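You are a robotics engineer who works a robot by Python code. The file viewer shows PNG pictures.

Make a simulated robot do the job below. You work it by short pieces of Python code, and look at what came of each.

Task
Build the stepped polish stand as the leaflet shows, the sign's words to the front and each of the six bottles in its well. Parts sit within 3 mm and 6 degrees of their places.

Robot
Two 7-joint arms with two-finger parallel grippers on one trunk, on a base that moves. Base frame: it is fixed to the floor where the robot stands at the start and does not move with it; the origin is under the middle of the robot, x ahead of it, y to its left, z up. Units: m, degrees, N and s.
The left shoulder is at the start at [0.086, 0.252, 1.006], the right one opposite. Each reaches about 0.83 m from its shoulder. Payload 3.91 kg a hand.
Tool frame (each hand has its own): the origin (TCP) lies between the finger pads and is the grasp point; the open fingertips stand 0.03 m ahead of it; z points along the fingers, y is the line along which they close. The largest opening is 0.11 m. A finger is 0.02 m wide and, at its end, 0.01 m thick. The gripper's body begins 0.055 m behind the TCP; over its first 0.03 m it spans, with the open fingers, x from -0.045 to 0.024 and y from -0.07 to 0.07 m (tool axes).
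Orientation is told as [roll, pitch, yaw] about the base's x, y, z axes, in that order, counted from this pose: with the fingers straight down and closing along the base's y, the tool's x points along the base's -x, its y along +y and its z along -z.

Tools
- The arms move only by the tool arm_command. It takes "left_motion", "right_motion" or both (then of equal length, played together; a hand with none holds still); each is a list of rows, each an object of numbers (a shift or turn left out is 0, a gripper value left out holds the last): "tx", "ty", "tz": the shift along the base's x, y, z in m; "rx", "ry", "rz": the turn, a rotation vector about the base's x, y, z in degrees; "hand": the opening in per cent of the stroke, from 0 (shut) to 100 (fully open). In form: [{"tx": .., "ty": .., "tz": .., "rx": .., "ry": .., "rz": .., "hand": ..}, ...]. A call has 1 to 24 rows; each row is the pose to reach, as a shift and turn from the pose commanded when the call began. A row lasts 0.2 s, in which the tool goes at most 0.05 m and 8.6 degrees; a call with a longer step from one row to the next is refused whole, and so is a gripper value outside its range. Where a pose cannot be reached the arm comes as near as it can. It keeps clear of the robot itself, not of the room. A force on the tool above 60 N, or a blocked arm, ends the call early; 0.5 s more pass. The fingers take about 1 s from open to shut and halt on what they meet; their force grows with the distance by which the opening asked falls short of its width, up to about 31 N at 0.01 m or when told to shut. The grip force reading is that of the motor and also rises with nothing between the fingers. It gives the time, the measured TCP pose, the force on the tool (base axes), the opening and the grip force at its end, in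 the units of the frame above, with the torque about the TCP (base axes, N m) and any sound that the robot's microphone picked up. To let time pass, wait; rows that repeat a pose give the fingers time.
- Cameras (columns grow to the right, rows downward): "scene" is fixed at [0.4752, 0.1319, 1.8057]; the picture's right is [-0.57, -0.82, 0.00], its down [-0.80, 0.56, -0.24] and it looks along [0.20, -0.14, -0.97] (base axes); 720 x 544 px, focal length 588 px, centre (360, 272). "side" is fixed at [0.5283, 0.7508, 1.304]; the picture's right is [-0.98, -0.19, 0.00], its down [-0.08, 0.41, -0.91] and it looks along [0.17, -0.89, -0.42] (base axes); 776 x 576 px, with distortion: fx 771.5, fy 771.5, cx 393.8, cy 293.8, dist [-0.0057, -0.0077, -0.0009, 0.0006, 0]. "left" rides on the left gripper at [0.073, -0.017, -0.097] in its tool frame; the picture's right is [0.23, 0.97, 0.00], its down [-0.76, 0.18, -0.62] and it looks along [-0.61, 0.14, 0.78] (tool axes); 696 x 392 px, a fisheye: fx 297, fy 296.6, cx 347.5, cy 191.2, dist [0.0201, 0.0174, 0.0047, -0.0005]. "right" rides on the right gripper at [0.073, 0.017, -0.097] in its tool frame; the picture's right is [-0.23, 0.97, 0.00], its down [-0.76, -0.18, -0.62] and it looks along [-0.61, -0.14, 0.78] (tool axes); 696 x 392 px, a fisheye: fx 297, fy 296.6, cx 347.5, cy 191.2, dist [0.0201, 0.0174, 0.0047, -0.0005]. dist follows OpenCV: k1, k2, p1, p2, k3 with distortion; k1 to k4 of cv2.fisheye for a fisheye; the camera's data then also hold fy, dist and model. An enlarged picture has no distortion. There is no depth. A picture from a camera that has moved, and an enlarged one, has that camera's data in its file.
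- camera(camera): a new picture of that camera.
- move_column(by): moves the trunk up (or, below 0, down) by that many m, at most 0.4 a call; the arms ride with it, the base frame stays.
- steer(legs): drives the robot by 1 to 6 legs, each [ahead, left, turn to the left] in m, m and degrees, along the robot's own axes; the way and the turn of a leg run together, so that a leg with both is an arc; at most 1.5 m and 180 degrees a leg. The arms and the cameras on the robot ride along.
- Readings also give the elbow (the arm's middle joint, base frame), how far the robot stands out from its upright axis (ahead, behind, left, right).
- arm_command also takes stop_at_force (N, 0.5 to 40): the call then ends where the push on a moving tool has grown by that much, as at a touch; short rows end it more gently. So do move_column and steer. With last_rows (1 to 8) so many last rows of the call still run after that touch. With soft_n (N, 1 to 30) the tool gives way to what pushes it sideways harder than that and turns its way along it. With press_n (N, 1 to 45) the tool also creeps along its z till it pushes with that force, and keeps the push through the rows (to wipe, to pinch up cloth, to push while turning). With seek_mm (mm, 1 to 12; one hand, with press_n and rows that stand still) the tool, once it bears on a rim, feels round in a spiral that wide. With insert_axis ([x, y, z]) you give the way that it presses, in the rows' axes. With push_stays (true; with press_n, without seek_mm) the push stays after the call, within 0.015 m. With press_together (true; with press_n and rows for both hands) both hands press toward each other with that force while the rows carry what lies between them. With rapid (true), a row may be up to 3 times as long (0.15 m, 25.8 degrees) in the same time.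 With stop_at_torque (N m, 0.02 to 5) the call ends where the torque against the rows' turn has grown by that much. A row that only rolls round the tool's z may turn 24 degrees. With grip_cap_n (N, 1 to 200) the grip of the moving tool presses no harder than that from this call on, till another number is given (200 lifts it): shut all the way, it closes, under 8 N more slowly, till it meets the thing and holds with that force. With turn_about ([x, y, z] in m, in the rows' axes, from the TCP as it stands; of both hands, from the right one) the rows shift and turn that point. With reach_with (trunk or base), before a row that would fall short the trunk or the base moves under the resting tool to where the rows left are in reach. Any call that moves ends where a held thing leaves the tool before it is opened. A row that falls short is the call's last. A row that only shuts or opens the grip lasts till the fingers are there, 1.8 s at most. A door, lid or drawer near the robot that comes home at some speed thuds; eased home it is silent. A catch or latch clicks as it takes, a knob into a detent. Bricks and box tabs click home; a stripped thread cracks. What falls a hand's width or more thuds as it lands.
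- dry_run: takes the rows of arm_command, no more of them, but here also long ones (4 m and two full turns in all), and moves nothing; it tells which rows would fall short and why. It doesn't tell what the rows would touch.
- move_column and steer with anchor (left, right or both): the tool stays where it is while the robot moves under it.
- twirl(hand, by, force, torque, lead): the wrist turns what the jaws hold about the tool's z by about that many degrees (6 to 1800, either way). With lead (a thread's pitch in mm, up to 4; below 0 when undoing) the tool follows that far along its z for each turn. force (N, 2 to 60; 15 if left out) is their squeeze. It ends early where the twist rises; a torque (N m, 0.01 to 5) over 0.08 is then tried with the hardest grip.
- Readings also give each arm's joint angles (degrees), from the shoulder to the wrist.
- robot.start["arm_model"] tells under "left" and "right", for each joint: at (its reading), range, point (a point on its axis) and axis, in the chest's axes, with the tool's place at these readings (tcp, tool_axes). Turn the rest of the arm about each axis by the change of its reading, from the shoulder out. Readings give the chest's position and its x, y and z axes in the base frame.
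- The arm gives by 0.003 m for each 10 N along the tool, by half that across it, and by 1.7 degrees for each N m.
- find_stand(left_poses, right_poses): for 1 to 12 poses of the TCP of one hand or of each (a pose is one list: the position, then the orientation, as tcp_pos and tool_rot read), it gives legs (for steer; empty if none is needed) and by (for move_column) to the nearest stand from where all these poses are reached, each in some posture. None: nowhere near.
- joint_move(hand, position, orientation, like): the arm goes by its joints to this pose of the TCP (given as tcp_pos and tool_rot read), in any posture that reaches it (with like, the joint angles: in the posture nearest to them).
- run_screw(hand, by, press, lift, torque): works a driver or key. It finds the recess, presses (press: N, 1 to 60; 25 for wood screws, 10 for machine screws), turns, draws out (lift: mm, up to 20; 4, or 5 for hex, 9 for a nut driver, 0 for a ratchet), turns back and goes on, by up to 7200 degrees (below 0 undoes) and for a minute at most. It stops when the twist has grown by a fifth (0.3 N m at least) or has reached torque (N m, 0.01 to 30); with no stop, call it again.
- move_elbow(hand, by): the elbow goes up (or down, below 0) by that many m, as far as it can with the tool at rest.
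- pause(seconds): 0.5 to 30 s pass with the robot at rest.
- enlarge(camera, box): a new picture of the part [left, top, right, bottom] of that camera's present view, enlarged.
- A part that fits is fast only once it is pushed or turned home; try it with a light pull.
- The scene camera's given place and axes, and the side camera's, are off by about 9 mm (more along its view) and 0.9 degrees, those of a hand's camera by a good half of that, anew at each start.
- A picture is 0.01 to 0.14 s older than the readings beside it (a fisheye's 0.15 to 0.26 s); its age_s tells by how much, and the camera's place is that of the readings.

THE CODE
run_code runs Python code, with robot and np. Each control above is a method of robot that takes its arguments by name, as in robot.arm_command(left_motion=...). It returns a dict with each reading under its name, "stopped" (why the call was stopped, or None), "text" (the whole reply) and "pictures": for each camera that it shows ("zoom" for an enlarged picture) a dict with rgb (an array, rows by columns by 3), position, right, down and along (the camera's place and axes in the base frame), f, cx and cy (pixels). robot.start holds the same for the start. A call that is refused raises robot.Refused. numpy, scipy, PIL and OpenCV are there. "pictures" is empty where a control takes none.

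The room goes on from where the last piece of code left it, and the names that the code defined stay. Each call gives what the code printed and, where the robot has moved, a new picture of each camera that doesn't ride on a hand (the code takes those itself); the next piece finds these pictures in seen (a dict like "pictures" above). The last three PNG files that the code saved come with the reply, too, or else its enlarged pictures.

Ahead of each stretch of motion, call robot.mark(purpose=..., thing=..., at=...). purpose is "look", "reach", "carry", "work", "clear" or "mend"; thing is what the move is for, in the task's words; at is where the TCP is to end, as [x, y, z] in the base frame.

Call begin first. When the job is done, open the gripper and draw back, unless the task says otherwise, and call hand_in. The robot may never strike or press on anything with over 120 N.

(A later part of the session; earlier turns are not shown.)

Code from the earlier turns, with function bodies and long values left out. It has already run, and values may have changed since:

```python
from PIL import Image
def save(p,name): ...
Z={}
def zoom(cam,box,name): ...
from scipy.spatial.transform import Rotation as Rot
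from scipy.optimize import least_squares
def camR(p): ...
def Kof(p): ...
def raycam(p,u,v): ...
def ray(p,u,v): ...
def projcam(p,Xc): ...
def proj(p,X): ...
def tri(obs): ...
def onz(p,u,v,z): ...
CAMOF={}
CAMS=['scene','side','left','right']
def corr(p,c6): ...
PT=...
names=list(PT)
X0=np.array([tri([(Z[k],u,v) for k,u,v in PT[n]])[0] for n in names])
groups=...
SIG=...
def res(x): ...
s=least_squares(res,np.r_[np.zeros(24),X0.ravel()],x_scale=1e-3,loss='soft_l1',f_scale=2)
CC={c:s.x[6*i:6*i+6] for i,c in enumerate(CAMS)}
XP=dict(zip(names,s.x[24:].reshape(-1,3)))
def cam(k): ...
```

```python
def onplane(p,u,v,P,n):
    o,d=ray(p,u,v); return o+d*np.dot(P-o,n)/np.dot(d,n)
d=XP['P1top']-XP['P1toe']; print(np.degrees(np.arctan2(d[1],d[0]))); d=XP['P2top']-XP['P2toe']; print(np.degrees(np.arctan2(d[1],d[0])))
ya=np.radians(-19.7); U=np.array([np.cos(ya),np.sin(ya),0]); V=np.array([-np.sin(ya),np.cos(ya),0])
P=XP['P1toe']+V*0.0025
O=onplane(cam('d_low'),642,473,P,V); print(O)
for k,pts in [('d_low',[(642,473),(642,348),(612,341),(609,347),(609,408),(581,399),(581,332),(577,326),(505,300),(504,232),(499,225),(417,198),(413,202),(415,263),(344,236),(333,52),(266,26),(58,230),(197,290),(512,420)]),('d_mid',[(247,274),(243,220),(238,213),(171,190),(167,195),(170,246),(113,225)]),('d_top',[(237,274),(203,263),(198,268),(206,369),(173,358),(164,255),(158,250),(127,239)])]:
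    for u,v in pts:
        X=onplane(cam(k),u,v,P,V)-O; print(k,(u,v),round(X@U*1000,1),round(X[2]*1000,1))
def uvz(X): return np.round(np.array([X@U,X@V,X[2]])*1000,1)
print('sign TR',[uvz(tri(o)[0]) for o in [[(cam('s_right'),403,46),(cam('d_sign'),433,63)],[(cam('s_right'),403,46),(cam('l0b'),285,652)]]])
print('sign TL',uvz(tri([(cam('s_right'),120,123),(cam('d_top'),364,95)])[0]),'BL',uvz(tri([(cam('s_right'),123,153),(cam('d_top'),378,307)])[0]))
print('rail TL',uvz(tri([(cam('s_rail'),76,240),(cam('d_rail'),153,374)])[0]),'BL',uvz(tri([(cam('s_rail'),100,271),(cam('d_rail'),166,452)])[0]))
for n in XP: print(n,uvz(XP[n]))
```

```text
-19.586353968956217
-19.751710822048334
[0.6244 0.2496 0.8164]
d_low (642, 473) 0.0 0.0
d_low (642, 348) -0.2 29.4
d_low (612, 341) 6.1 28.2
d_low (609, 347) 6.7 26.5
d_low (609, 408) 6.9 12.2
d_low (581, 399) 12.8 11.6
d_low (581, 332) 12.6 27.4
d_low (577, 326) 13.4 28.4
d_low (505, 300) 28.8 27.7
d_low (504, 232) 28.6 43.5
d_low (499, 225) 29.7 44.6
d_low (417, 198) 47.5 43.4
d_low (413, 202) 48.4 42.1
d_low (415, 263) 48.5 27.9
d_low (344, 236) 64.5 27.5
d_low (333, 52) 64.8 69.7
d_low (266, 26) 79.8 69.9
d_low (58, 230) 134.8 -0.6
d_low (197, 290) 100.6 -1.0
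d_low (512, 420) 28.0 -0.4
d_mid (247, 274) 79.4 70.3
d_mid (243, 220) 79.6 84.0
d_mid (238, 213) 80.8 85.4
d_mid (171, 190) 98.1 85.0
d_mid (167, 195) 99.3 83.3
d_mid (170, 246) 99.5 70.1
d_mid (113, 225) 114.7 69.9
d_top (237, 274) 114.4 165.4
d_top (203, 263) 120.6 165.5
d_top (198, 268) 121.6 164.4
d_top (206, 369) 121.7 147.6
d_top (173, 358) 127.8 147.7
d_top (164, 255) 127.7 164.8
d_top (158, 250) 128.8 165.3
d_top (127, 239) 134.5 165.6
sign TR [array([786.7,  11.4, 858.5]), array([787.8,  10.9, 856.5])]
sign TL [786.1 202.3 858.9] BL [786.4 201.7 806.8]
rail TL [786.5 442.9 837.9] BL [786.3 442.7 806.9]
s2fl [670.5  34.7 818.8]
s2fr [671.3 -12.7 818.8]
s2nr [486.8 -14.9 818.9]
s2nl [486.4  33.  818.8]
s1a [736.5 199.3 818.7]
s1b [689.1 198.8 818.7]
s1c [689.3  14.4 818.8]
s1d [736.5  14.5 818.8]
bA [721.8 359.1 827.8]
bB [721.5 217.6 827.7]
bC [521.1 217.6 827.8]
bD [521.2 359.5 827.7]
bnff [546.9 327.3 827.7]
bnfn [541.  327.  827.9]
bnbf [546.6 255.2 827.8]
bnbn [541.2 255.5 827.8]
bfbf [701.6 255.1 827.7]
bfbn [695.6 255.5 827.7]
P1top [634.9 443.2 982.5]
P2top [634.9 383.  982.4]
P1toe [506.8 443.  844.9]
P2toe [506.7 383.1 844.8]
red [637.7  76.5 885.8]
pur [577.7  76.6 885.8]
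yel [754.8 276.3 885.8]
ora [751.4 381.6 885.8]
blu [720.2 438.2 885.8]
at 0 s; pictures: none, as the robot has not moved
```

```python
src=r'''
import numpy as np, cv2
from scipy.ndimage import map_coordinates, gaussian_filter
def Tm(p,R=None):
    T=np.eye(4); T[:3,3]=p
    if R is not None: T[:3,:3]=R
    return T
def Rz(a): return Rot.from_euler('z',a,degrees=True).as_matrix()
def ap(T,P): return np.asarray(P)@T[:3,:3].T+T[:3,3]
def prism(prof,y0,y1):
    E=[];n=len(prof)
    for i in range(n):
        a,b=prof[i],prof[(i+1)%n]
        for y in (y0,y1): E.append([[a[0],y,a[1]],[b[0],y,b[1]]])
        E.append([[a[0],y0,a[1]],[a[0],y1,a[1]]])
    return E
def rect(x0,x1,y0,y1,z):
    c=[[x0,y0,z],[x1,y0,z],[x1,y1,z],[x0,y1,z]]; return [[c[i],c[(i+1)%4]] for i in range(4)]
def circ(x,y,z,r,n=24):
    r=r/np.cos(np.pi/n); c=[[x+r*np.cos(a),y+r*np.sin(a),z] for a in np.arange(n)*2*np.pi/n]; return [[c[i],c[(i+1)%n]] for i in range(n)]
def geom(kind,D,eye=None):
    """edges (mm) and boxes (mm) in the part's frame"""
    if kind=='side':
        g=D; h=g['t']/2
        prof=[(0,0),(0,g['z1']),(g['a0'],g['z1']),(g['a0'],g['za']),(g['a1'],g['za']),(g['a1'],g['z1']),(g['b0'],g['z1']),(g['b0'],g['zb']),(g['b1'],g['zb']),(g['b1'],g['z1']),(g['c'],g['z1']),(g['c'],g['z2']),(g['d0'],g['z2']),(g['d0'],g['zd']),(g['d1'],g['zd']),(g['d1'],g['z2']),(g['e'],g['z2']),(g['e'],g['z3']),(g['f0'],g['z3']),(g['f0'],g['zf']),(g['f1'],g['zf']),(g['f1'],g['z3']),(g['L'],g['z3']),(g['L'],0),(g['t1'],0),(g['t1'],-g['zt']),(g['t0'],-g['zt']),(g['t0'],0)]
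        E=prism(prof,-h,h)
        B=[[prof[i][0],prof[i+1][0],-h,h,0,prof[i][1]] for i in range(1,22,2)]+[[g['t0'],g['t1'],-h,h,-g['zt'],5],[0,g['L'],-h,h,0,g['za']],[g['a1'],g['L'],-h,h,0,g['z1']],[g['c'],g['L'],-h,h,0,g['z2']],[g['e'],g['L'],-h,h,0,g['zf']]]
    elif kind in('sign','rail'):
        L=D[kind+'L']/2;H=D[kind+'H'];N=D[kind+'N'];s=D['sp']/2;w=D['nw']/2;h=D['t']/2
        prof=[(-L,0),(-L,H),(L,H),(L,0),(s+w,0),(s+w,N),(s-w,N),(s-w,0),(-s+w,0),(-s+w,N),(-s-w,N),(-s-w,0)]
        E=prism(prof,-h,h); B=[[-L,L,-h,h,N,H],[-L,-s-w,-h,h,0,H],[-s+w,s-w,-h,h,0,H],[s+w,L,-h,h,0,H]]
    elif kind=='base':
        L=D['bL']/2;W=D['bW']/2;s=D['sp']/2;w=D['bsw']/2
        E=rect(-L,L,-W,W,0)
        for q in(-s,s): E+=rect(q-w,q+w,D['bs0'],D['bs1'],0)
        E+=rect(-D['gL']/2,D['gL']/2,D['g0'],D['g1'],0.2)
        B=[[-L,L,-W,W,-21,0]]
    elif kind=='shelf':
        L=D['sL']/2;W=D['sW']/2;s=D['sp']/2;w=D['ssw']/2;l=D['ssl']/2
        E=rect(-L,L,-W,W,0)
        for q in(-s,s): E+=rect(q-w,q+w,-l,l,0)
        for q in(-1,0,1): E+=circ(q*D['wp'],0,0,D['wr'])
        B=[[-L,L,-W,W,-D['sT'],0]]
    elif kind=='rack':
        E=[];B=[[-66,66,-43,43,-10,0]]
    elif kind=='holder':
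        E=[];B=[[-50,50,-8,8,0,10]]
    elif kind=='bottle':
        E=[];r=D['br']
        if eye is not None:
            a=np.arctan2(eye[1],eye[0]);dd=np.hypot(eye[0],eye[1])
            if dd>40:
                for (r0,z0,r1,z1) in[(r,3,r,28),(D['cr0'],46,D['cr1'],D['bH']-3)]:
                    k=(r1-r0)/(z1-z0); c=(r0+k*(eye[2]-z0))/dd
                    for sg in(-1,1):
                        b=a+sg*np.arccos(np.clip(c,-1,1)); E.append([[r0*np.cos(b),r0*np.sin(b),z0],[r1*np.cos(b),r1*np.sin(b),z1]])
        E+=circ(0,0,D['bH']-1.2,D['ctr'],16)
        B=[]
    return np.array(E,float).reshape(-1,2,3)/1000,np.array(B,float).reshape(-1,6)/1000
def hitbox(o,P,B,eps):
    d=P-o; hit=np.zeros(len(P),bool); d=np.where(np.abs(d)<1e-12,1e-12,d)
    for b in B:
        lo=b[0::2]+eps;hi=b[1::2]-eps
        t0=(lo-o)/d;t1=(hi-o)/d
        tn=np.minimum(t0,t1).max(1);tf=np.maximum(t0,t1).min(1)
        hit|=(tn<tf)&(tn<1)&(tf>0)
    return hit
def hitcyl(o,P,r,z0,z1):
    d=P-o; a=d[:,0]**2+d[:,1]**2;b=o[0]*d[:,0]+o[1]*d[:,1];c=o[0]**2+o[1]**2-r*r
    q=b*b-a*c; ok=q>0; q=np.sqrt(np.maximum(q,0)); ta=(-b-q)/a;tb=(-b+q)/a
    u0=(z0-o[2])/d[:,2];u1=(z1-o[2])/d[:,2]
    tn=np.maximum(ta,np.minimum(u0,u1));tf=np.minimum(tb,np.maximum(u0,u1))
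    return ok&(tn<tf)&(tn<1)&(tf>0)
def occluded(o,P,W,D,own,hands=()):
    hit=np.zeros(len(P),bool)
    for n,T in W.items():
        Ti=np.linalg.inv(T);ol=ap(Ti,o);Pl=ap(Ti,P)
        if KIND[n]=='bottle':
            if n!=own: hit|=hitcyl(ol,Pl,.0175,0,.036)|hitcyl(ol,Pl,.0105,0,.080)
            else: hit|=hitcyl(ol,Pl,.0072,0,.076)
        else: hit|=hitbox(ol,Pl,geom(KIND[n],D)[1],0.00005 if n==own else 0.0003)
    for T,w in hands:
        Ti=np.linalg.inv(T);h=w/2
        B=np.array([[-.0115,.0115,h-.001,h+.011,0,.031],[-.0115,.0115,-h-.011,-h+.001,0,.031],[-.0135,.0135,h-.001,h+.018,-.056,.008],[-.0135,.0135,-h-.018,-h+.001,-.056,.008],[-.02,.02,-.07,.07,-.09,-.054],[-.048,.024,-.045,.045,-.25,-.07]])
        hit|=hitbox(ap(Ti,o),ap(Ti,P),B,0)
    return hit
def samples(p,n,W,D,hands=(),step=7,margin=0.0012):
    T=W[n];o=np.array(p['position']);E=geom(KIND[n],D,ap(np.linalg.inv(T),o)*1000)[0]
    I=[];S=[]
    if len(E)==0: return np.zeros(0,int),np.zeros(0)
    A=ap(T,E[:,0]);Bb=ap(T,E[:,1]);a=proj(p,A);b=proj(p,Bb)
    al=camR(p)[:,2]
    for i in range(len(E)):
        if (A[i]-o)@al<0.02 or (Bb[i]-o)@al<0.02: continue
        L=np.linalg.norm(E[i,1]-E[i,0]); iscirc=(KIND[n]=='shelf' and i>=12) or (KIND[n]=='bottle' and i>=len(E)-16)
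        k=1 if iscirc else int(np.clip(np.linalg.norm(a[i]-b[i])/step,1,60))
        m=min(margin/L,.4); t=m+(1-2*m)*(np.arange(k)+.5)/k; I+=[i]*k;S+=list(t)
    I=np.array(I,int);S=np.array(S)
    if len(I)==0: return I,S
    P=A[I]+(Bb[I]-A[I])*S[:,None];q=proj(p,P);h,w=p['rgb'].shape[:2]
    ok=(q[:,0]>6)&(q[:,0]<w-7)&(q[:,1]>6)&(q[:,1]<h-7)&~occluded(o,P,W,D,n,hands)
    return I[ok],S[ok]
def spts(p,n,T,D,I,S):
    E=geom(KIND[n],D,ap(np.linalg.inv(T),np.array(p['position']))*1000)[0]
    return proj(p,ap(T,E[I,0]+(E[I,1]-E[I,0])*S[:,None]))
def overlay(p,W,D,name,hands=(),only=None,gamma=0.7,scale=1):
    im=(255*(p['rgb']/255.)**gamma).astype(np.uint8).copy()
    if scale!=1: im=cv2.resize(im,None,fx=scale,fy=scale,interpolation=cv2.INTER_CUBIC)
    for n in (only or W):
        I,S=samples(p,n,W,D,hands,step=4,margin=0.0002)
        if len(I)==0: continue
        for q in spts(p,n,W[n],D,I,S):
            q=(q+.5)*scale-.5; im[int(round(q[1])),int(round(q[0]))]=(0,255,0) if KIND[n]!='bottle' else (255,255,255)
    if name: Image.fromarray(im).save(name)
    return im
def measure(p,n,W,D,hands=(),rng=5,thr=2.0):
    I,S=samples(p,n,W,D,hands)
    if len(I)==0: return None
    if '_g' not in p: p['_g']=gaussian_filter(255*(p['rgb']/255.)**0.7,(0.8,0.8,0))
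    q=spts(p,n,W[n],D,I,S);t=spts(p,n,W[n],D,I,S+.01)-q;t/=np.linalg.norm(t,axis=1)[:,None]+1e-12;nn=np.c_[-t[:,1],t[:,0]]
    s=np.arange(-rng-1,rng+1.01,.5);prof=0
    for a in(-2,-1,0,1,2):
        xy=q[:,None]+nn[:,None]*s[None,:,None]+a*t[:,None]
        prof=prof+np.stack([map_coordinates(p['_g'][...,c],[xy[...,1],xy[...,0]],order=1,mode='nearest') for c in range(3)],-1)/5
    g=np.linalg.norm(prof[:,2:]-prof[:,:-2],axis=2);s=s[1:-1]
    pk=np.zeros_like(g,bool);pk[:,1:-1]=(g[:,1:-1]>=g[:,:-2])&(g[:,1:-1]>g[:,2:])
    sc=np.where(pk&(g>thr),np.sqrt(g)*np.exp(-.5*(s/(rng*.7))**2),0);j=sc.argmax(1);r=np.arange(len(j));ok=sc[r,j]>0;j=np.clip(j,1,len(s)-2)
    den=g[r,j-1]-2*g[r,j]+g[r,j+1];off=s[j]+.25*(g[r,j-1]-g[r,j+1])/np.where(den==0,-1,den)
    wgt=np.minimum(g[r,j]/8,1)
    return dict(I=I[ok],S=S[ok],q=(q+nn*off[:,None])[ok],n=nn[ok],w=wgt[ok]) if ok.any() else None
'''
exec(src)
D=dict(t=5.,z1=28.,za=12.,zb=44.,z2=70.,zd=85.6,z3=165.5,zf=147.6,a0=6.7,a1=12.7,b0=28.6,b1=48.4,c=64.6,d0=79.5,d1=99.4,e=114.6,f0=121.7,f1=127.7,L=134.6,t0=28.8,t1=99.8,zt=9.5,
 signL=191.,signH=52.,signN=10.,railL=191.,railH=31.,railN=10.,sp=154.8,nw=6.,bL=200.5,bW=141.7,bsw=5.8,bs0=-33.1,bs1=38.8,gL=130.,g0=64.,g1=69.5,sL=184.5,sW=47.5,ssw=6.,ssl=21.,wp=47.,wr=17.5,sT=12.,br=16.,cr0=9.3,cr1=8.4,ctr=8.2,bH=79.)
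YAW=-19.7
def wp(u,v,z): return (U*u+V*v+np.array([0,0,z]))/1000
KIND=dict(base='base',P1='side',P2='side',sign='sign',rail='rail',sh1='shelf',sh2='shelf',rack='rack',h1='holder',h2='holder',red='bottle',pur='bottle',yel='bottle',ora='bottle',blu='bottle',grn='bottle')
XP['grn']=onz(cam('s_sides'),281,108,.8858); print(uvz(XP['grn']))
W=dict(base=Tm(wp(621.4,288.4,827.75),Rz(YAW)),P1=Tm(wp(503.7,443.1,816.5),Rz(YAW)),P2=Tm(wp(503.7,383.05,816.5),Rz(YAW)),sign=Tm(wp(788.8,106.7,806.8),Rz(YAW+90)),rail=Tm(wp(788.9,347.3,806.8),Rz(YAW+90)),
 sh1=Tm(wp(712.8,106.7,818.8),Rz(YAW+90)),sh2=Tm(wp(578.7,10,818.8),Rz(YAW+.55)),rack=Tm(wp(571,413,816.3),Rz(YAW)),h1=Tm(wp(788.8,106.7,806.8),Rz(YAW+90)),h2=Tm(wp(788.9,347.3,806.8),Rz(YAW+90)))
for b in['red','pur','yel','ora','blu','grn']: W[b]=Tm([XP[b][0],XP[b][1],.8068])
for u,v in[(164,186),(175,184),(242,447),(231,449)]: print(ap(np.linalg.inv(W['base']),onz(cam('s_base'),u,v,.828))*1000)
overlay(cam('d_sign'),W,D,'a.png');overlay(cam('s_rail'),W,D,'b.png');overlay(cam('d_sides'),W,D,'c.png')
r=robot.camera(camera='left'); print(r['text'], r.keys())
```

```text
[651.1 412.9 885.8]
[65.7079 69.295   0.25  ]
[65.2224 64.0079  0.25  ]
[-65.5548  64.3851   0.25  ]
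[-65.0568  69.5026   0.25  ]
taken dict_keys(['stopped', 'text', 'taken', 'pictures'])
at 0 s; pictures: a.png, b.png, c.png
```

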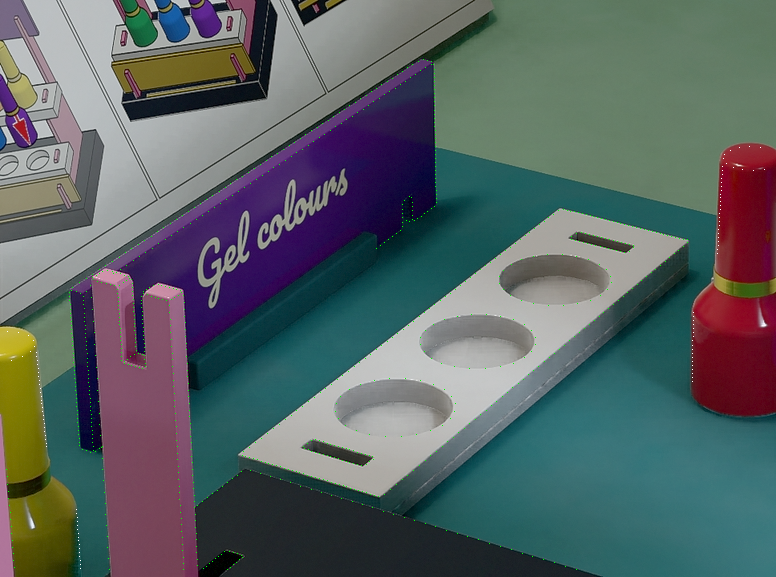

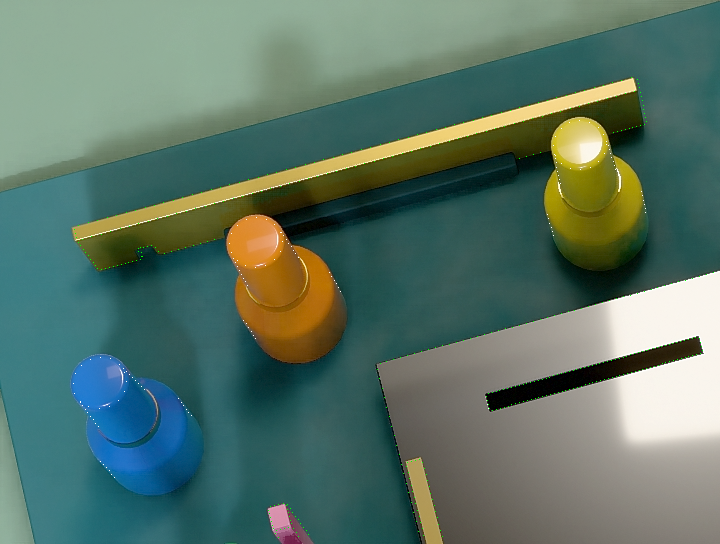

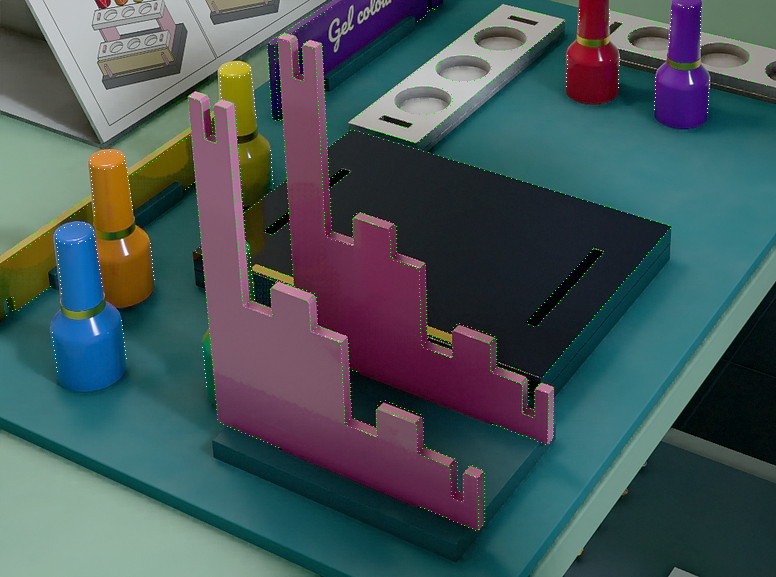

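```python
import time
src2=r'''
DK=dict(side='t z1 za zb z2 zd z3 zf a0 a1 b0 b1 c d0 d1 e f0 f1 L t0 t1 zt'.split(),sign='t signL signH signN sp nw'.split(),rail='t railL railH railN sp nw'.split(),base='bL bW sp bsw bs0 bs1 gL g0 g1'.split(),shelf='sL sW sp ssw ssl wp wr'.split(),bottle='br cr0 cr1 ctr bH'.split(),rack=[],holder=[])
def pert(T,d): return T@Tm(d[:3],Rot.from_rotvec(d[3:]).as_matrix())
def cam(k):
    p=Z[k]
    if '_g' not in p: p['_g']=gaussian_filter((255*(p['rgb']/255.)**0.7).astype(np.float32),(0.8,0.8,0))
    return corr(p,CC[CAMOF[k]]+VC.get(VIEW.get(k),0))
def adjust(keys,free,dims=(),cams=(),views=(),rngs=(5,3,3),verbose=True,parts=None,vsig=(.0005,.001)):
    """keys: pictures; each has its state STATE[k] = {part: pose id}; free: {pose id: six sigmas}"""
    P0={i:POSE[i].copy() for i in free};D0=dict(D)
    idx={};n=0
    for i in free: idx['p',i]=n;n+=6
    for c in cams: idx['c',c]=n;n+=6
    for v in views: idx['v',v]=n;n+=6;VC.setdefault(v,np.zeros(6))
    for d in dims: idx['d',d]=n;n+=1
    for rng in rngs:
        Js=[];rs=[];ws=[];tags=[]
        for k in keys:
            p=cam(k);Wk={a:POSE[i] for a,i in STATE[k].items()}
            for a,i in STATE[k].items():
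                if (parts and a not in parts) or (k,a) in SKIP: continue
                if not(i in free or CAMOF[k] in cams or VIEW.get(k) in views or dims): continue
                m=measure(p,a,Wk,D,HANDS.get(k,()),rng)
                if m is None or len(m['I'])<4: continue
                f=lambda p_,T_,D_:((spts(p_,a,T_,D_,m['I'],m['S'])-m['q'])*m['n']).sum(1)
                r=f(p,Wk[a],D);J=np.zeros((len(r),n));e=1e-5
                if i in free:
                    for j in range(6): J[:,idx['p',i]+j]=(f(p,pert(Wk[a],np.eye(6)[j]*e),D)-r)/e
                if CAMOF[k] in cams or VIEW.get(k) in views:
                    Jc=np.array([(f(corr(p,np.eye(6)[j]*e),Wk[a],D)-r)/e for j in range(6)]).T
                    if CAMOF[k] in cams: J[:,idx['c',CAMOF[k]]:idx['c',CAMOF[k]]+6]=Jc
                    if VIEW.get(k) in views: J[:,idx['v',VIEW[k]]:idx['v',VIEW[k]]+6]=Jc
                for d in dims:
                    if d in DK[KIND[a]]: J[:,idx['d',d]]=(f(p,Wk[a],{**D,d:D[d]+.01})-r)/.01
                Js.append(J);rs.append(r);ws.append(m['w']*(.5 if KIND[a]=='bottle' else 1));tags.append((k,a))
        J=np.vstack(Js);r=np.concatenate(rs);w=np.concatenate(ws)
        pr=np.zeros(n);ps=np.ones(n)
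        for i in free:
            dT=np.linalg.inv(P0[i])@POSE[i];s=slice(idx['p',i],idx['p',i]+6);pr[s]=np.r_[dT[:3,3],Rot.from_matrix(dT[:3,:3]).as_rotvec()];ps[s]=free[i]
        for c in cams: s=slice(idx['c',c],idx['c',c]+6);pr[s]=CC[c]-CMU.get(c,0);ps[s]=SIG[c]
        for v in views: s=slice(idx['v',v],idx['v',v]+6);pr[s]=VC[v];ps[s]=[vsig[0]]*3+[vsig[1]]*3
        for d in dims: pr[idx['d',d]]=D[d]-D0[d];ps[idx['d',d]]=.7
        dx=np.zeros(n)
        for it in range(8):
            rr=r+J@dx;ww=w/(1+(rr/(max(rng/4,.7)))**2)/1.5**2
            H=(J*ww[:,None]).T@J+np.diag(1/ps**2);g=(J*ww[:,None]).T@r+pr/ps**2
            sc=1/np.sqrt(np.diag(H));Hi=np.linalg.inv(H*sc*sc[:,None])*sc*sc[:,None];dx=-Hi@g
        for i in free: POSE[i]=pert(POSE[i],dx[idx['p',i]:idx['p',i]+6])
        for c in cams: CC[c]=CC[c]+dx[idx['c',c]:idx['c',c]+6]
        for v in views: VC[v]=VC[v]+dx[idx['v',v]:idx['v',v]+6]
        for d in dims: D[d]+=float(dx[idx['d',d]])
    if verbose:
        for k in keys:
            print(k,' '.join('%s:%d/%.2f'%(a,len(x),np.median(np.abs(x))) for (kk,a),x in zip(tags,rs) if kk==k))
    sd=np.sqrt(np.diag(Hi)); return {k:(sd[v:v+6]*np.r_[[1000]*3,[57.3]*3] if k[0]!='d' else sd[v]) for k,v in idx.items()}
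def show(T): return np.r_[np.round(np.array([T[:3,3]@U,T[:3,3]@V,T[2,3]])*1000,2),np.round(Rot.from_matrix(Rz(-YAW)@T[:3,:3]).as_euler('xyz',degrees=True),2)]
def showrel(T): return np.r_[np.round(T[:3,3]*1000,2),np.round(Rot.from_matrix(T[:3,:3]).as_rotvec(degrees=True),2)]
'''
VC={};VIEW={};HANDS={};SKIP=set();CMU={}
exec(src2)
POSE={n+'0':T for n,T in W.items()}
CUR={n:n+'0' for n in W}
K0=['s_sides','s_base','s_right','s_rail','d_sides','d_rail','d_sign','d_top','d_mid','d_low','d_sh2','r0a','l0a','l0b']
STATE={k:dict(CUR) for k in Z}
R0=np.diag([-1.,1,-1])
def toolT(r,h): return Tm(r[h+'_tcp_pos'],Rot.from_euler('xyz',r[h+'_tool_rot'],degrees=True).as_matrix()@R0)
for k in Z: HANDS[k]=[(toolT(robot.start,h),robot.start[h+'_gripper_width']) for h in('left','right')]
lev=[.005,.005,.005,1e-5,1e-5,.03]; bot=[.005,.005,.0005,1e-5,1e-5,1e-5]; full=[.005,.005,.005,.03,.03,.03]
FREE0={n+'0':(bot if KIND[n]=='bottle' else [.005,.005,.005,.02,1e-4,.03] if KIND[n] in('side','sign','rail') else lev) for n in W if KIND[n] not in('rack','holder')}
t=time.time()
alld=[d for d in D if d not in('t0','t1','zt','sT')]
sd=adjust(K0,FREE0,dims=alld,cams=CAMS,rngs=(4,3,3))
print(time.time()-t)
for c in CAMS: print(c,CC[c][:3]*1000,np.degrees(CC[c][3:]))
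for i in FREE0: print(i,show(POSE[i]))
print({k:round(v,2) for k,v in D.items()})
```

```text
s_sides base:213/0.14 P1:190/0.14 P2:179/0.15 grn:24/0.42
s_base base:370/0.20 P1:51/0.14 P2:134/0.14 rail:14/0.11 sh1:91/0.18 ora:26/0.36 grn:22/0.41
s_right base:108/0.29 sign:122/0.25 rail:16/0.25 sh1:189/0.08 sh2:192/0.09 red:22/0.42 pur:22/0.25 yel:14/0.26
s_rail base:158/0.29 P2:17/0.27 rail:162/0.21 yel:30/0.31 ora:32/0.47 blu:30/0.55
d_sides base:171/0.34 P1:292/0.21 P2:258/0.25 sign:42/0.37 rail:63/0.18 sh1:164/0.22 sh2:71/0.15 red:16/0.55 pur:25/0.55 yel:30/0.46 ora:35/0.33 blu:42/0.26 grn:17/0.28
d_rail base:79/0.27 P1:292/0.18 P2:197/0.23 sign:38/0.25 rail:136/0.31 sh1:20/0.04 yel:40/0.56 ora:45/0.39 blu:56/0.21 grn:24/0.27
d_sign base:52/0.22 P1:12/0.17 P2:161/0.32 sign:202/0.15 sh1:265/0.16 red:33/0.33 yel:31/0.51
d_top base:66/0.52 P1:167/0.33 P2:227/0.41 sign:94/0.18 rail:33/0.70 sh1:92/0.22 yel:60/0.58
d_mid base:138/0.19 P1:370/0.18 P2:347/0.19 grn:31/0.47
d_low base:26/0.15 P1:330/0.29 P2:163/0.19 grn:14/0.50
d_sh2 base:6/0.20 sh1:18/0.14 sh2:177/0.15 red:61/0.32 pur:64/0.49
r0a base:37/0.45 sign:23/0.18 sh1:209/0.09 sh2:260/0.23 red:34/0.53 pur:35/0.57
l0a base:219/0.31 P1:122/0.16 P2:148/0.14 grn:4/0.82
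l0b sign:51/0.09 sh1:64/0.04 sh2:221/0.09 red:43/0.64 pur:43/0.45
4.847702264785767
scene [ 2.7331  9.6856 -8.3363] [ 1.0679 -0.1511  0.7338]
side [ 0.8194  2.4868 -2.7285] [-0.4458  0.0199  0.3195]
left [-0.8321 -2.9316  1.4581] [-0.3636 -0.3821 -0.0315]
right [0.5398 4.0125 1.7694] [-0.4382  0.4582  0.1251]
base0 [621.76 288.35 827.3    0.     0.    -0.11]
P10 [503.66 443.75 816.47  -0.03   0.    -0.06]
P20 [503.65 383.43 816.47  -0.03  -0.    -0.09]
sign0 [789.05 106.37 806.59  -0.06  -0.    90.01]
rail0 [789.   347.88 806.76   0.02   0.    89.97]
sh10 [713.51 106.57 818.17   0.     0.    90.01]
sh20 [579.27   9.79 818.14  -0.    -0.     0.51]
red0 [638.12  76.45 806.84   0.    -0.    19.7 ]
pur0 [577.94  76.47 806.84   0.     0.    19.7 ]
yel0 [755.61 276.02 806.75  -0.     0.    19.7 ]
ora0 [752.01 381.59 806.78   0.    -0.    19.7 ]
blu0 [720.99 438.14 806.82   0.    -0.    19.7 ]
grn0 [651.26 413.05 806.83  -0.     0.    19.7 ]
{'t': 4.98, 'z1': 27.7, 'za': 11.56, 'zb': 42.76, 'z2': 69.96, 'zd': 84.97, 'z3': 165.35, 'zf': 147.69, 'a0': 6.88, 'a1': 12.84, 'b0': 28.6, 'b1': 48.38, 'c': 64.36, 'd0': 79.52, 'd1': 99.16, 'e': 114.68, 'f0': 121.51, 'f1': 127.57, 'L': 134.45, 't0': 28.8, 't1': 99.8, 'zt': 9.5, 'signL': 190.56, 'signH': 51.96, 'signN': 9.96, 'railL': 190.83, 'railH': 31.56, 'railN': 10.06, 'sp': 154.95, 'nw': 6.26, 'bL': 200.71, 'bW': 141.66, 'bsw': 5.79, 'bs0': -32.74, 'bs1': 38.84, 'gL': 130.53, 'g0': 64.29, 'g1': 69.46, 'sL': 185.06, 'sW': 47.83, 'ssw': 5.83, 'ssl': 20.94, 'wp': 47.3, 'wr': 17.25, 'sT': 12.0, 'br': 16.18, 'cr0': 9.75, 'cr1': 8.99, 'ctr': 8.92, 'bH': 79.09}
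at 0 s; pictures: none, as the robot has not moved
```

```python
def bright(p,name,g=.5): Image.fromarray((255*(p['rgb']/255.)**g).astype(np.uint8)).save(name)
def zoom(c,box,name):
    r=robot.enlarge(camera=c,box=[int(b) for b in box]); p=r['pictures']['zoom']; Z[name]=p; CAMOF[name]=c; return p
bright(zoom('scene',[515,225,715,385],'s_hr'),'a.png')
bright(zoom('scene',[260,425,420,544],'s_hl'),'b.png')
bright(zoom('side',[560,0,776,370],'d_h'),'c.png')
TR=toolT(robot.start,'right');TL=toolT(robot.start,'left')
for h,T in(('R',TR),('L',TL)):
    for P in [(-.01,.055,.03),(.01,.055,.03),(-.01,-.055,.03),(.01,-.055,.03),(-.045,0,-.055),(-.045,0,-.085)]:
        print(h,P,proj(cam('d_grip'),ap(T,P)))
```

```text
R (-0.01, 0.055, 0.03) [[340.4022 -59.9673]]
R (0.01, 0.055, 0.03) [[396.688 -57.546]]
R (-0.01, -0.055, 0.03) [[ 314.2858 -130.0525]]
R (0.01, -0.055, 0.03) [[ 364.4709 -128.1479]]
R (-0.045, 0, -0.055) [[ 259.4751 -322.488 ]]
R (-0.045, 0, -0.085) [[ 268.7208 -405.3929]]
L (-0.01, 0.055, 0.03) [[370.778  500.7585]]
L (0.01, 0.055, 0.03) [[453.6843 507.5182]]
L (-0.01, -0.055, 0.03) [[327.7277 319.2742]]
L (0.01, -0.055, 0.03) [[398.0237 324.1123]]
L (-0.045, 0, -0.055) [[251.132  101.4393]]
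L (-0.045, 0, -0.085) [[264.4736 -10.3253]]
at 0 s; pictures: a.png, b.png, c.png
```

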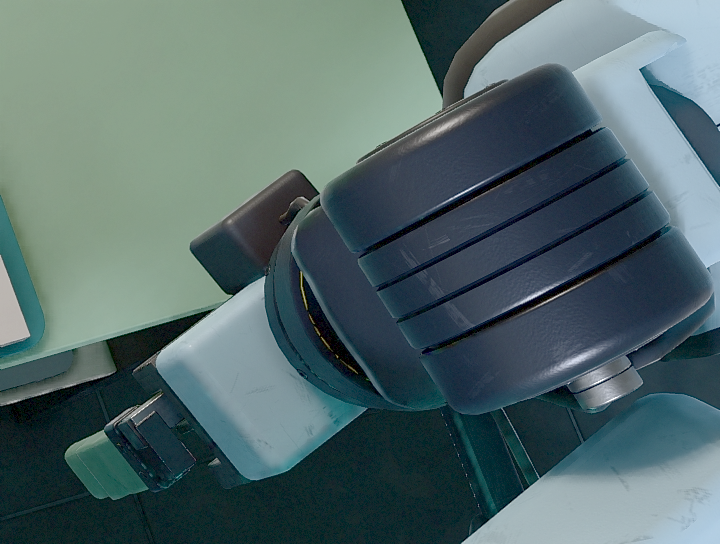

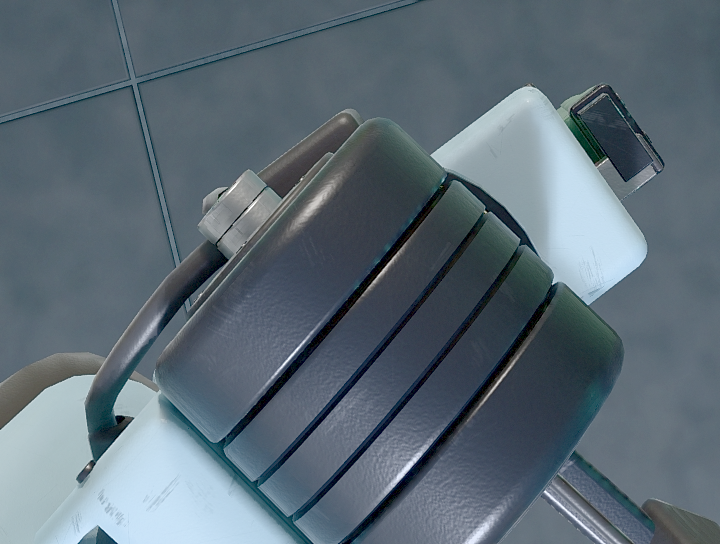

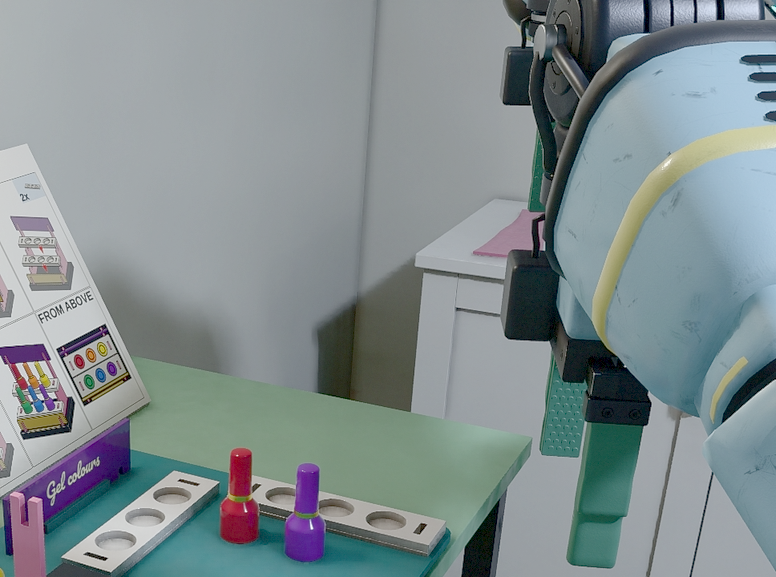

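```python
YAW=-19.7
for n,(u,v) in dict(tl=(163,431),tm=(400,365),tr=(560,318),mat=(240,408)).items(): print(n,uvz(onz(cam('scene0'),u,v,.801)))
print('table corner',uvz(tri([(cam('d_grip'),325,289),(cam('h0right'),160,66)])[0]))
print('leaf BL',uvz(tri([(cam('scene0'),303,173),(cam('side0'),218,368)])[0]),'TL',uvz(tri([(cam('scene0'),259,9),(cam('side0'),104,148)])[0]),'BR',uvz(tri([(cam('scene0'),516,119),(cam('side0'),388,259)])[0]))
def pose(u,v,z,yw,tilt=0):
    return Tm(wp(u,v,z),Rz(YAW+yw)@Rot.from_euler('y',-tilt,degrees=True).as_matrix()@R0)
def p6(T): return [float(x) for x in np.r_[T[:3,3],Rot.from_matrix(T[:3,:3]@R0).as_euler('xyz',degrees=True)]]
LP=[pose(560,444,857,0),pose(699,300,868,-90),pose(544,300,868,-90),pose(789,348,850,-90),pose(622,346,872,0),pose(755,276,885,-45),pose(720,438,885,0),pose(622,266,1040,-45)]
RP=[pose(789,106,865,90),pose(622,231,1023,0),pose(622,231,1070,0),pose(713,107,842,0),pose(579,10,842,90),pose(622,317,890,90),pose(622,266,932,90),pose(622,317,1080,90),pose(669,266,1110,45),pose(575,317,940,45),pose(578,76,885,0)]
print(robot.find_stand(left_poses=[p6(T) for T in LP],right_poses=[p6(T) for T in RP])['text'])
print(robot.find_stand(left_poses=[p6(T) for T in LP])['text'])
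print(robot.find_stand(right_poses=[p6(T) for T in RP])['text'])
bright(zoom('scene',[400,380,620,544],'s_foot'),'a.png',.4)
bright(zoom('side',[400,330,776,576],'d_foot'),'b.png',.4)
```

```text
tl [480.3 605.7 801. ]
tm [476.2 195.6 801. ]
tr [477.4 -95.3 801. ]
mat [481.5 474.2 801. ]
table corner [ 478.5 -272.1  798.1]
leaf BL [867.1 265.8 798.8] TL [1014.9  266.9 1066.5] BR [ 862.7 -153.8  798.7]
legs: [[0.3, 0.15, 0.0], [0.0, 0.0, -15.0]]
by: 0.1
legs: [[0.3, 0.0, 0.0]]
by: 0.0
legs: [[0.225, 0.075, 0.0]]
by: 0.1
at 0 s; pictures: scene, side, a.png, b.png
```

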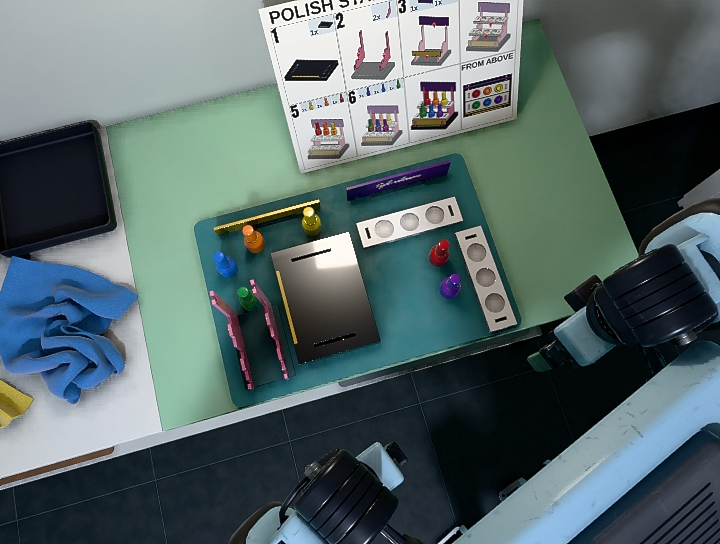

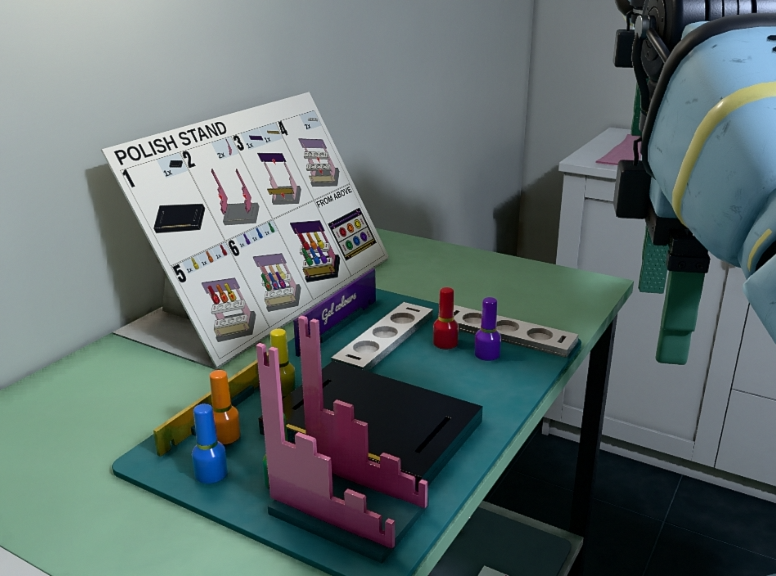

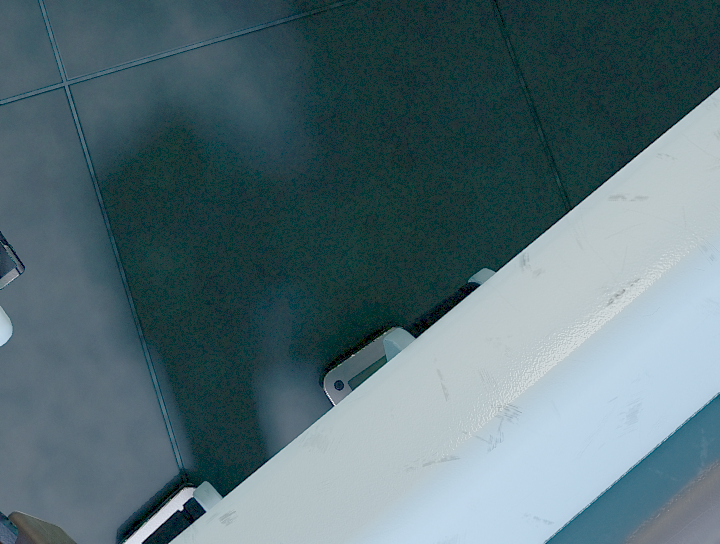

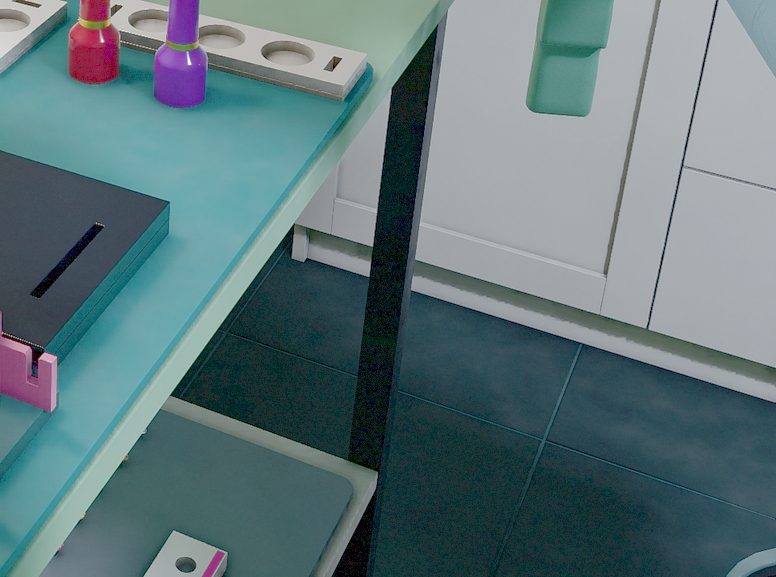

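```python
for z in (0.03,0.2,0.4,0.6): print(z,onz(cam('s_foot'),322,378,z),onz(cam('s_foot'),392,326,z),onz(cam('s_foot'),185,476,z),onz(cam('s_foot'),482,268,z),onz(cam('d_foot'),735,565,z))
print('chest edge',onz(cam('s_foot'),400,355,1.03),onz(cam('s_foot'),700,105,1.03))
print('lower shelf corner',uvz(tri([(cam('d_foot'),377,474),(cam('h0right'),264,25)])[0]))
AM=robot.start['arm_model']
def fk(h,q,all_=False):
    m=AM[h];T=np.eye(4);pts=[];ax=[]
    for i in range(7):
        a=np.array(m['axis'][i]);a=a/np.linalg.norm(a);p=np.array(m['point'][i]);pts.append(ap(T,p));ax.append(T[:3,:3]@a)
        R=cv2.Rodrigues(a*np.radians(q[i]-m['at'][i]))[0];T=T@Tm(p-R@p,R)
    E=T@Tm(m['tcp'],np.array(m['tool_axes']).T)
    return (E,np.array(pts),np.array(ax)) if all_ else E
def chestT(r): return Tm(r['chest position'],np.array(r['chest axes']).T)
C0=chestT(robot.start); print(C0@fk('left',AM['left']['at']))
def ik(h,T,C,q0,it=60):
    Tt=np.linalg.inv(C)@T;q=np.array(q0,float);rg=np.array(AM[h]['range']);mid=rg.mean(1);hw=(rg[:,1]-rg[:,0])/2
    for k in range(it):
        E,p,a=fk(h,q,True);e=np.r_[Tt[:3,3]-E[:3,3],.3*Rot.from_matrix(Tt[:3,:3]@E[:3,:3].T).as_rotvec()]
        J=np.r_[np.cross(a,E[:3,3]-p).T,.3*a.T];Jp=J.T@np.linalg.inv(J@J.T+1e-4*np.eye(6))
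        dq=Jp@e
        if k<it-8: dq=dq+(np.eye(7)-Jp@J)@(-.15*((q-mid)/hw)**7)
        dq=np.degrees(dq);dq*=min(1,15/np.abs(dq).max());q=np.clip(q+dq,rg[:,0],rg[:,1])
    return q,np.linalg.norm(e),ap(C,p)
for (ru,rv,hd,dz) in[(230,200,-19.7,.1),(250,200,-19.7,.15)]:
    C=Tm(wp(ru,rv,dz*1000),Rz(hd))@C0;print('stand',ru,rv,hd,dz)
    for h,PP in(('left',LP),('right',RP)):
        q=AM[h]['at']
        for T in PP:
            q,e,p=ik(h,T,C,q);print(h[0],show(T@Tm([0,0,0],R0))[[0,1,2,5]],np.round(q),round(e*1000,1),uvz(p[3]))
```

```text
0.03 [ 0.0986 -0.0733  0.03  ] [ 0.0962 -0.1501  0.03  ] [0.1054 0.0723 0.03  ] [ 0.0875 -0.2454  0.03  ] [-0.0098 -0.6055  0.03  ]
0.2 [ 0.1335 -0.0533  0.2   ] [ 0.1314 -0.1228  0.2   ] [0.1397 0.0784 0.2   ] [ 0.1235 -0.209   0.2   ] [ 0.0619 -0.4239  0.2   ]
0.4 [ 0.1745 -0.0298  0.4   ] [ 0.1727 -0.0906  0.4   ] [0.18   0.0855 0.4   ] [ 0.1658 -0.1661  0.4   ] [ 0.1462 -0.2103  0.4   ]
0.6 [ 0.2156 -0.0063  0.6   ] [ 0.214  -0.0585  0.6   ] [0.2203 0.0927 0.6   ] [ 0.2081 -0.1233  0.6   ] [0.2305 0.0033 0.6   ]
chest edge [0.293  0.0149 1.03  ] [ 0.2959 -0.1408  1.03  ]
lower shelf corner [ 494.  -229.9  290.3]
[[-1.0001 -0.001  -0.0003  0.4246]
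 [-0.001   1.     -0.0002  0.185 ]
 [ 0.0003 -0.0002 -1.0001  1.0546]
 [ 0.      0.      0.      1.    ]]
stand 230 200 -19.7 0.1
l [560. 444. 857.   0.] [113.  65. -92. 144.  77. -87.  80.] 7.7 [ 479.2  741.  1070.7]
l [699. 300. 868. -90.] [123.  31. -96. 111.  86. -84. -10.] 0.0 [ 617.5  595.8 1092. ]
l [544. 300. 868. -90.] [ 124.   31. -100.  140.   81.  -84.   19.] 0.0 [ 616.8  597.6 1095.5]
l [789. 348. 850. -90.] [121.  31. -95.  92.  86. -83. -29.] 0.0 [ 615.   599.5 1082. ]
l [622. 346. 872.   0.] [123.  42. -96. 130.  83. -85.  88.] 0.0 [ 584.2  650.9 1092.3]
l [755. 276. 885. -45.] [126.  24. -96.  96.  90. -85.  27.] 0.0 [ 633.2  558.  1104.6]
l [720. 438. 885.   0.] [124.  51. -94. 113.  87. -86.  61.] 0.0 [ 547.5  692.8 1099.6]
l [ 622.  266. 1040.  -45.] [143.  27. -85. 119. 110. -93.  49.] 0.0 [ 612.8  573.2 1201.7]
r [789. 106. 865.  90.] [ 125.   23.  -98.   88.  -90.   82. -172.] 172.0 [ 633.8 -157.1 1099.8]
r [ 622.  231. 1023.    0.] [142.   9. -88. 107. -73.  90. -82.] 0.0 [ 634.9  -77.3 1204.9]
r [ 622.  231. 1070.    0.] [147.   9. -84. 103. -68.  93. -84.] 0.0 [ 626.3  -76.1 1229.8]
r [713. 107. 842.   0.] [ 122.   28.  -99.  106.  -96.   81. -102.] 0.0 [ 623.2 -183.4 1085.4]
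r [579.  10. 842.  90.] [ 138.   47. -121.  139. -101.   70. -172.] 29.7 [ 561.1 -277.2 1143.7]
r [622. 317. 890.  90.] [ 127.   -6.  -96.   94.  -89.   84. -170.] 0.0 [ 644.4   11.  1113.3]
r [622. 266. 932.  90.] [ 130.    3.  -92.  104.  -86.   87. -169.] 0.0 [ 649.3  -41.2 1133.9]
r [ 622.  317. 1080.   90.] [ 141.   -7.  -77.   87.  -75.  102. -172.] 5.1 [ 629.8   16.5 1199.9]
r [ 669.  266. 1110.   45.] [ 148.    2.  -83.   85.  -67.   99. -139.] 0.0 [ 621.9  -33.3 1240.9]
r [575. 317. 940.  45.] [ 134.   -7.  -93.  102.  -82.   84. -117.] 0.0 [ 639.8   16.3 1155.5]
r [578.  76. 885.   0.] [127.  37. -99. 137. -95.  84. -80.] 0.0 [ 599.8 -229.6 1112.1]
stand 250 200 -19.7 0.15
l [560. 444. 857.   0.] [102.  65. -93. 144.  64. -84.  82.] 10.7 [ 488.6  741.3 1089.9]
l [699. 300. 868. -90.] [116.  31. -97. 113.  78. -82.  -7.] 0.0 [ 632.6  597.6 1105.7]
l [544. 300. 868. -90.] [ 116.   30. -104.  140.   70.  -84.   22.] 0.0 [ 633.6  592.6 1098.1]
l [789. 348. 850. -90.] [115.  32. -96.  95.  80. -80. -26.] 0.0 [ 628.2  604.4 1100.8]
l [622. 346. 872.   0.] [114.  42. -97. 131.  74. -85.  91.] 0.0 [ 597.9  651.5 1099.5]
l [755. 276. 885. -45.] [119.  25. -96.  99.  83. -82.  30.] 0.0 [ 649.6  562.5 1120.4]
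l [720. 438. 885.   0.] [116.  53. -94. 116.  80. -83.  64.] 0.0 [ 559.3  697.7 1119.8]
l [ 622.  266. 1040.  -45.] [138.  27. -88. 125. 104. -89.  54.] 0.0 [ 639.5  574.1 1226.1]
r [789. 106. 865.  90.] [ 125.   23. -107.   91.  -91.   73. -172.] 153.7 [ 653.8 -156.7 1144.6]
r [ 622.  231. 1023.    0.] [138.   9. -91. 112. -78.  86. -77.] 0.0 [ 662.   -74.6 1228.7]
r [ 622.  231. 1070.    0.] [142.   9. -87. 110. -73.  89. -78.] 0.0 [ 655.2  -75.8 1254.3]
r [713. 107. 842.   0.] [ 116.   28. -101.  107. -102.   78.  -99.] 0.0 [ 638.9 -184.1 1103. ]
r [579.  10. 842.  90.] [ 130.   45. -125.  139. -113.   67. -172.] 0.3 [ 590.1 -270.1 1161.2]
r [622. 317. 890.  90.] [ 124.   -7. -102.   96.  -93.   79. -167.] 0.0 [ 662.9   17.1 1140.7]
r [622. 266. 932.  90.] [ 128.    2.  -98.  107.  -90.   82. -165.] 0.0 [ 670.   -35.6 1167. ]
r [ 622.  317. 1080.   90.] [ 138.   -6.  -82.   94.  -77.   96. -168.] 0.0 [ 655.5   12.6 1231.7]
r [ 669.  266. 1110.   45.] [ 144.    3.  -85.   94.  -71.   94. -133.] 0.0 [ 651.6  -40.4 1267.2]
r [575. 317. 940.  45.] [ 129.   -8.  -97.  104.  -89.   82. -113.] 0.0 [ 661.5   23.6 1170.9]
r [578.  76. 885.   0.] [ 120.   36. -103.  138. -105.   82.  -77.] 0.0 [ 620.3 -225.8 1123.9]
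at 0 s; pictures: none, as the robot has not moved
```

```python
t=time.time()
def probe(el,d):
    a=np.radians(el);dr=np.array([np.cos(a),0,np.sin(a)])
    P=np.array([.086,.252,1.006])+dr*d+[0,.45,0]
    r=robot.find_stand(left_poses=[[float(x) for x in P]+[90.,0,0]]); return r.get('legs'),r.get('by')
for el in(60,120):
    last=None
    for d in np.arange(.5,.9,.02):
        o=probe(el,d)
        if o!=last: print(el,round(d,2),o)
        last=o
        if time.time()-t>100: break
print(time.time()-t)
```

```text
60 0.5 ([], 0.1)
60 0.54 ([], 0.2)
60 0.6 ([[0.075, 0.0, 0.0]], 0.2)
60 0.64 ([[0.075, 0.075, 0.0]], 0.2)
60 0.68 ([[0.075, 0.15, 0.0]], 0.2)
60 0.7 ([[0.15, 0.075, 0.0]], 0.2)
60 0.72 ([[0.15, 0.15, 0.0]], 0.2)
60 0.74 ([[0.225, 0.075, 0.0]], 0.2)
60 0.76 ([[0.225, 0.15, 0.0]], 0.2)
60 0.78 ([[0.3, 0.15, 0.0]], 0.2)
60 0.8 ([[0.3, 0.225, 0.0]], 0.2)
60 0.82 ([[0.375, 0.225, 0.0]], 0.2)
60 0.84 ([[0.45, 0.225, 0.0]], 0.2)
120 0.5 ([], 0.1)
120 0.54 ([], 0.2)
120 0.66 ([[-0.075, 0.0, 0.0]], 0.2)
120 0.7 ([[-0.075, 0.075, 0.0]], 0.2)
120 0.74 ([[-0.075, 0.15, 0.0]], 0.2)
120 0.76 ([[-0.15, 0.15, 0.0]], 0.2)
120 0.78 ([[-0.225, 0.15, 0.0]], 0.2)
120 0.82 ([[-0.3, 0.225, 0.0]], 0.2)
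120 0.86 ([[-0.375, 0.225, 0.0]], 0.2)
8.95787262916565
at 0 s; pictures: scene, side
```

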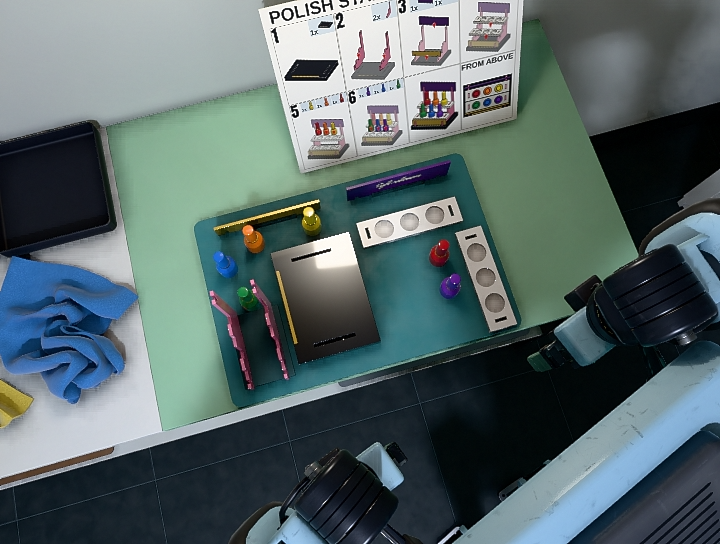

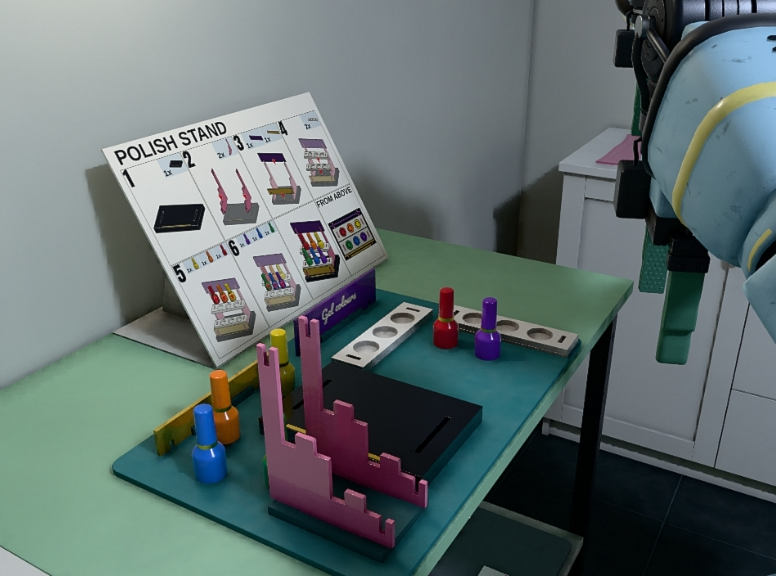

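```python
robot.mark(purpose='reach',thing='side panel',at=[float(x) for x in wp(560,383.4,857.5)])
r=robot.move_column(by=0.19,anchor='both'); print(r['text']); LAST=r
```

```text
t: 3.4
left_tcp_pos: [0.4248, 0.1852, 1.0526]
left_tool_rot: [0.1, 0.2, 0.0]
left_force: [0.4, -0.4, -0.1]
left_torque: [0.03, 0.01, -0.03]
left_gripper_width: 0.1097
left_finger_force: 0.1
left_joint angles: [112.8, 45.1, -85.3, 116.5, 95.0, -95.1, 71.7]
left_elbow: [0.2994, 0.4671, 1.2109]
right_tcp_pos: [0.4097, -0.1406, 1.1084]
right_tool_rot: [0.0, 0.1, -0.1]
right_force: [-0.1, 0.1, 1.1]
right_torque: [0.0, 0.04, -0.02]
right_gripper_width: 0.1099
right_finger_force: 0.0
right_joint angles: [123.5, 38.0, -87.8, 115.2, -75.6, 95.0, -101.9]
right_elbow: [0.3183, -0.4318, 1.2667]
trunk travel left (down, up): [-0.456, 0.059]
robot x, y, heading: [-0.0014, 0.0039, 0.0]
stands out: [0.472, 0.28, 0.532, 0.496]
chest position: [0.0261, -0.0004, 1.204]
chest axes: [[0.9402, 0.0, -0.3405], [0.0, 1.0, 0.0], [0.3405, 0.0, 0.9402]]
at 3 s; pictures: scene, side
```

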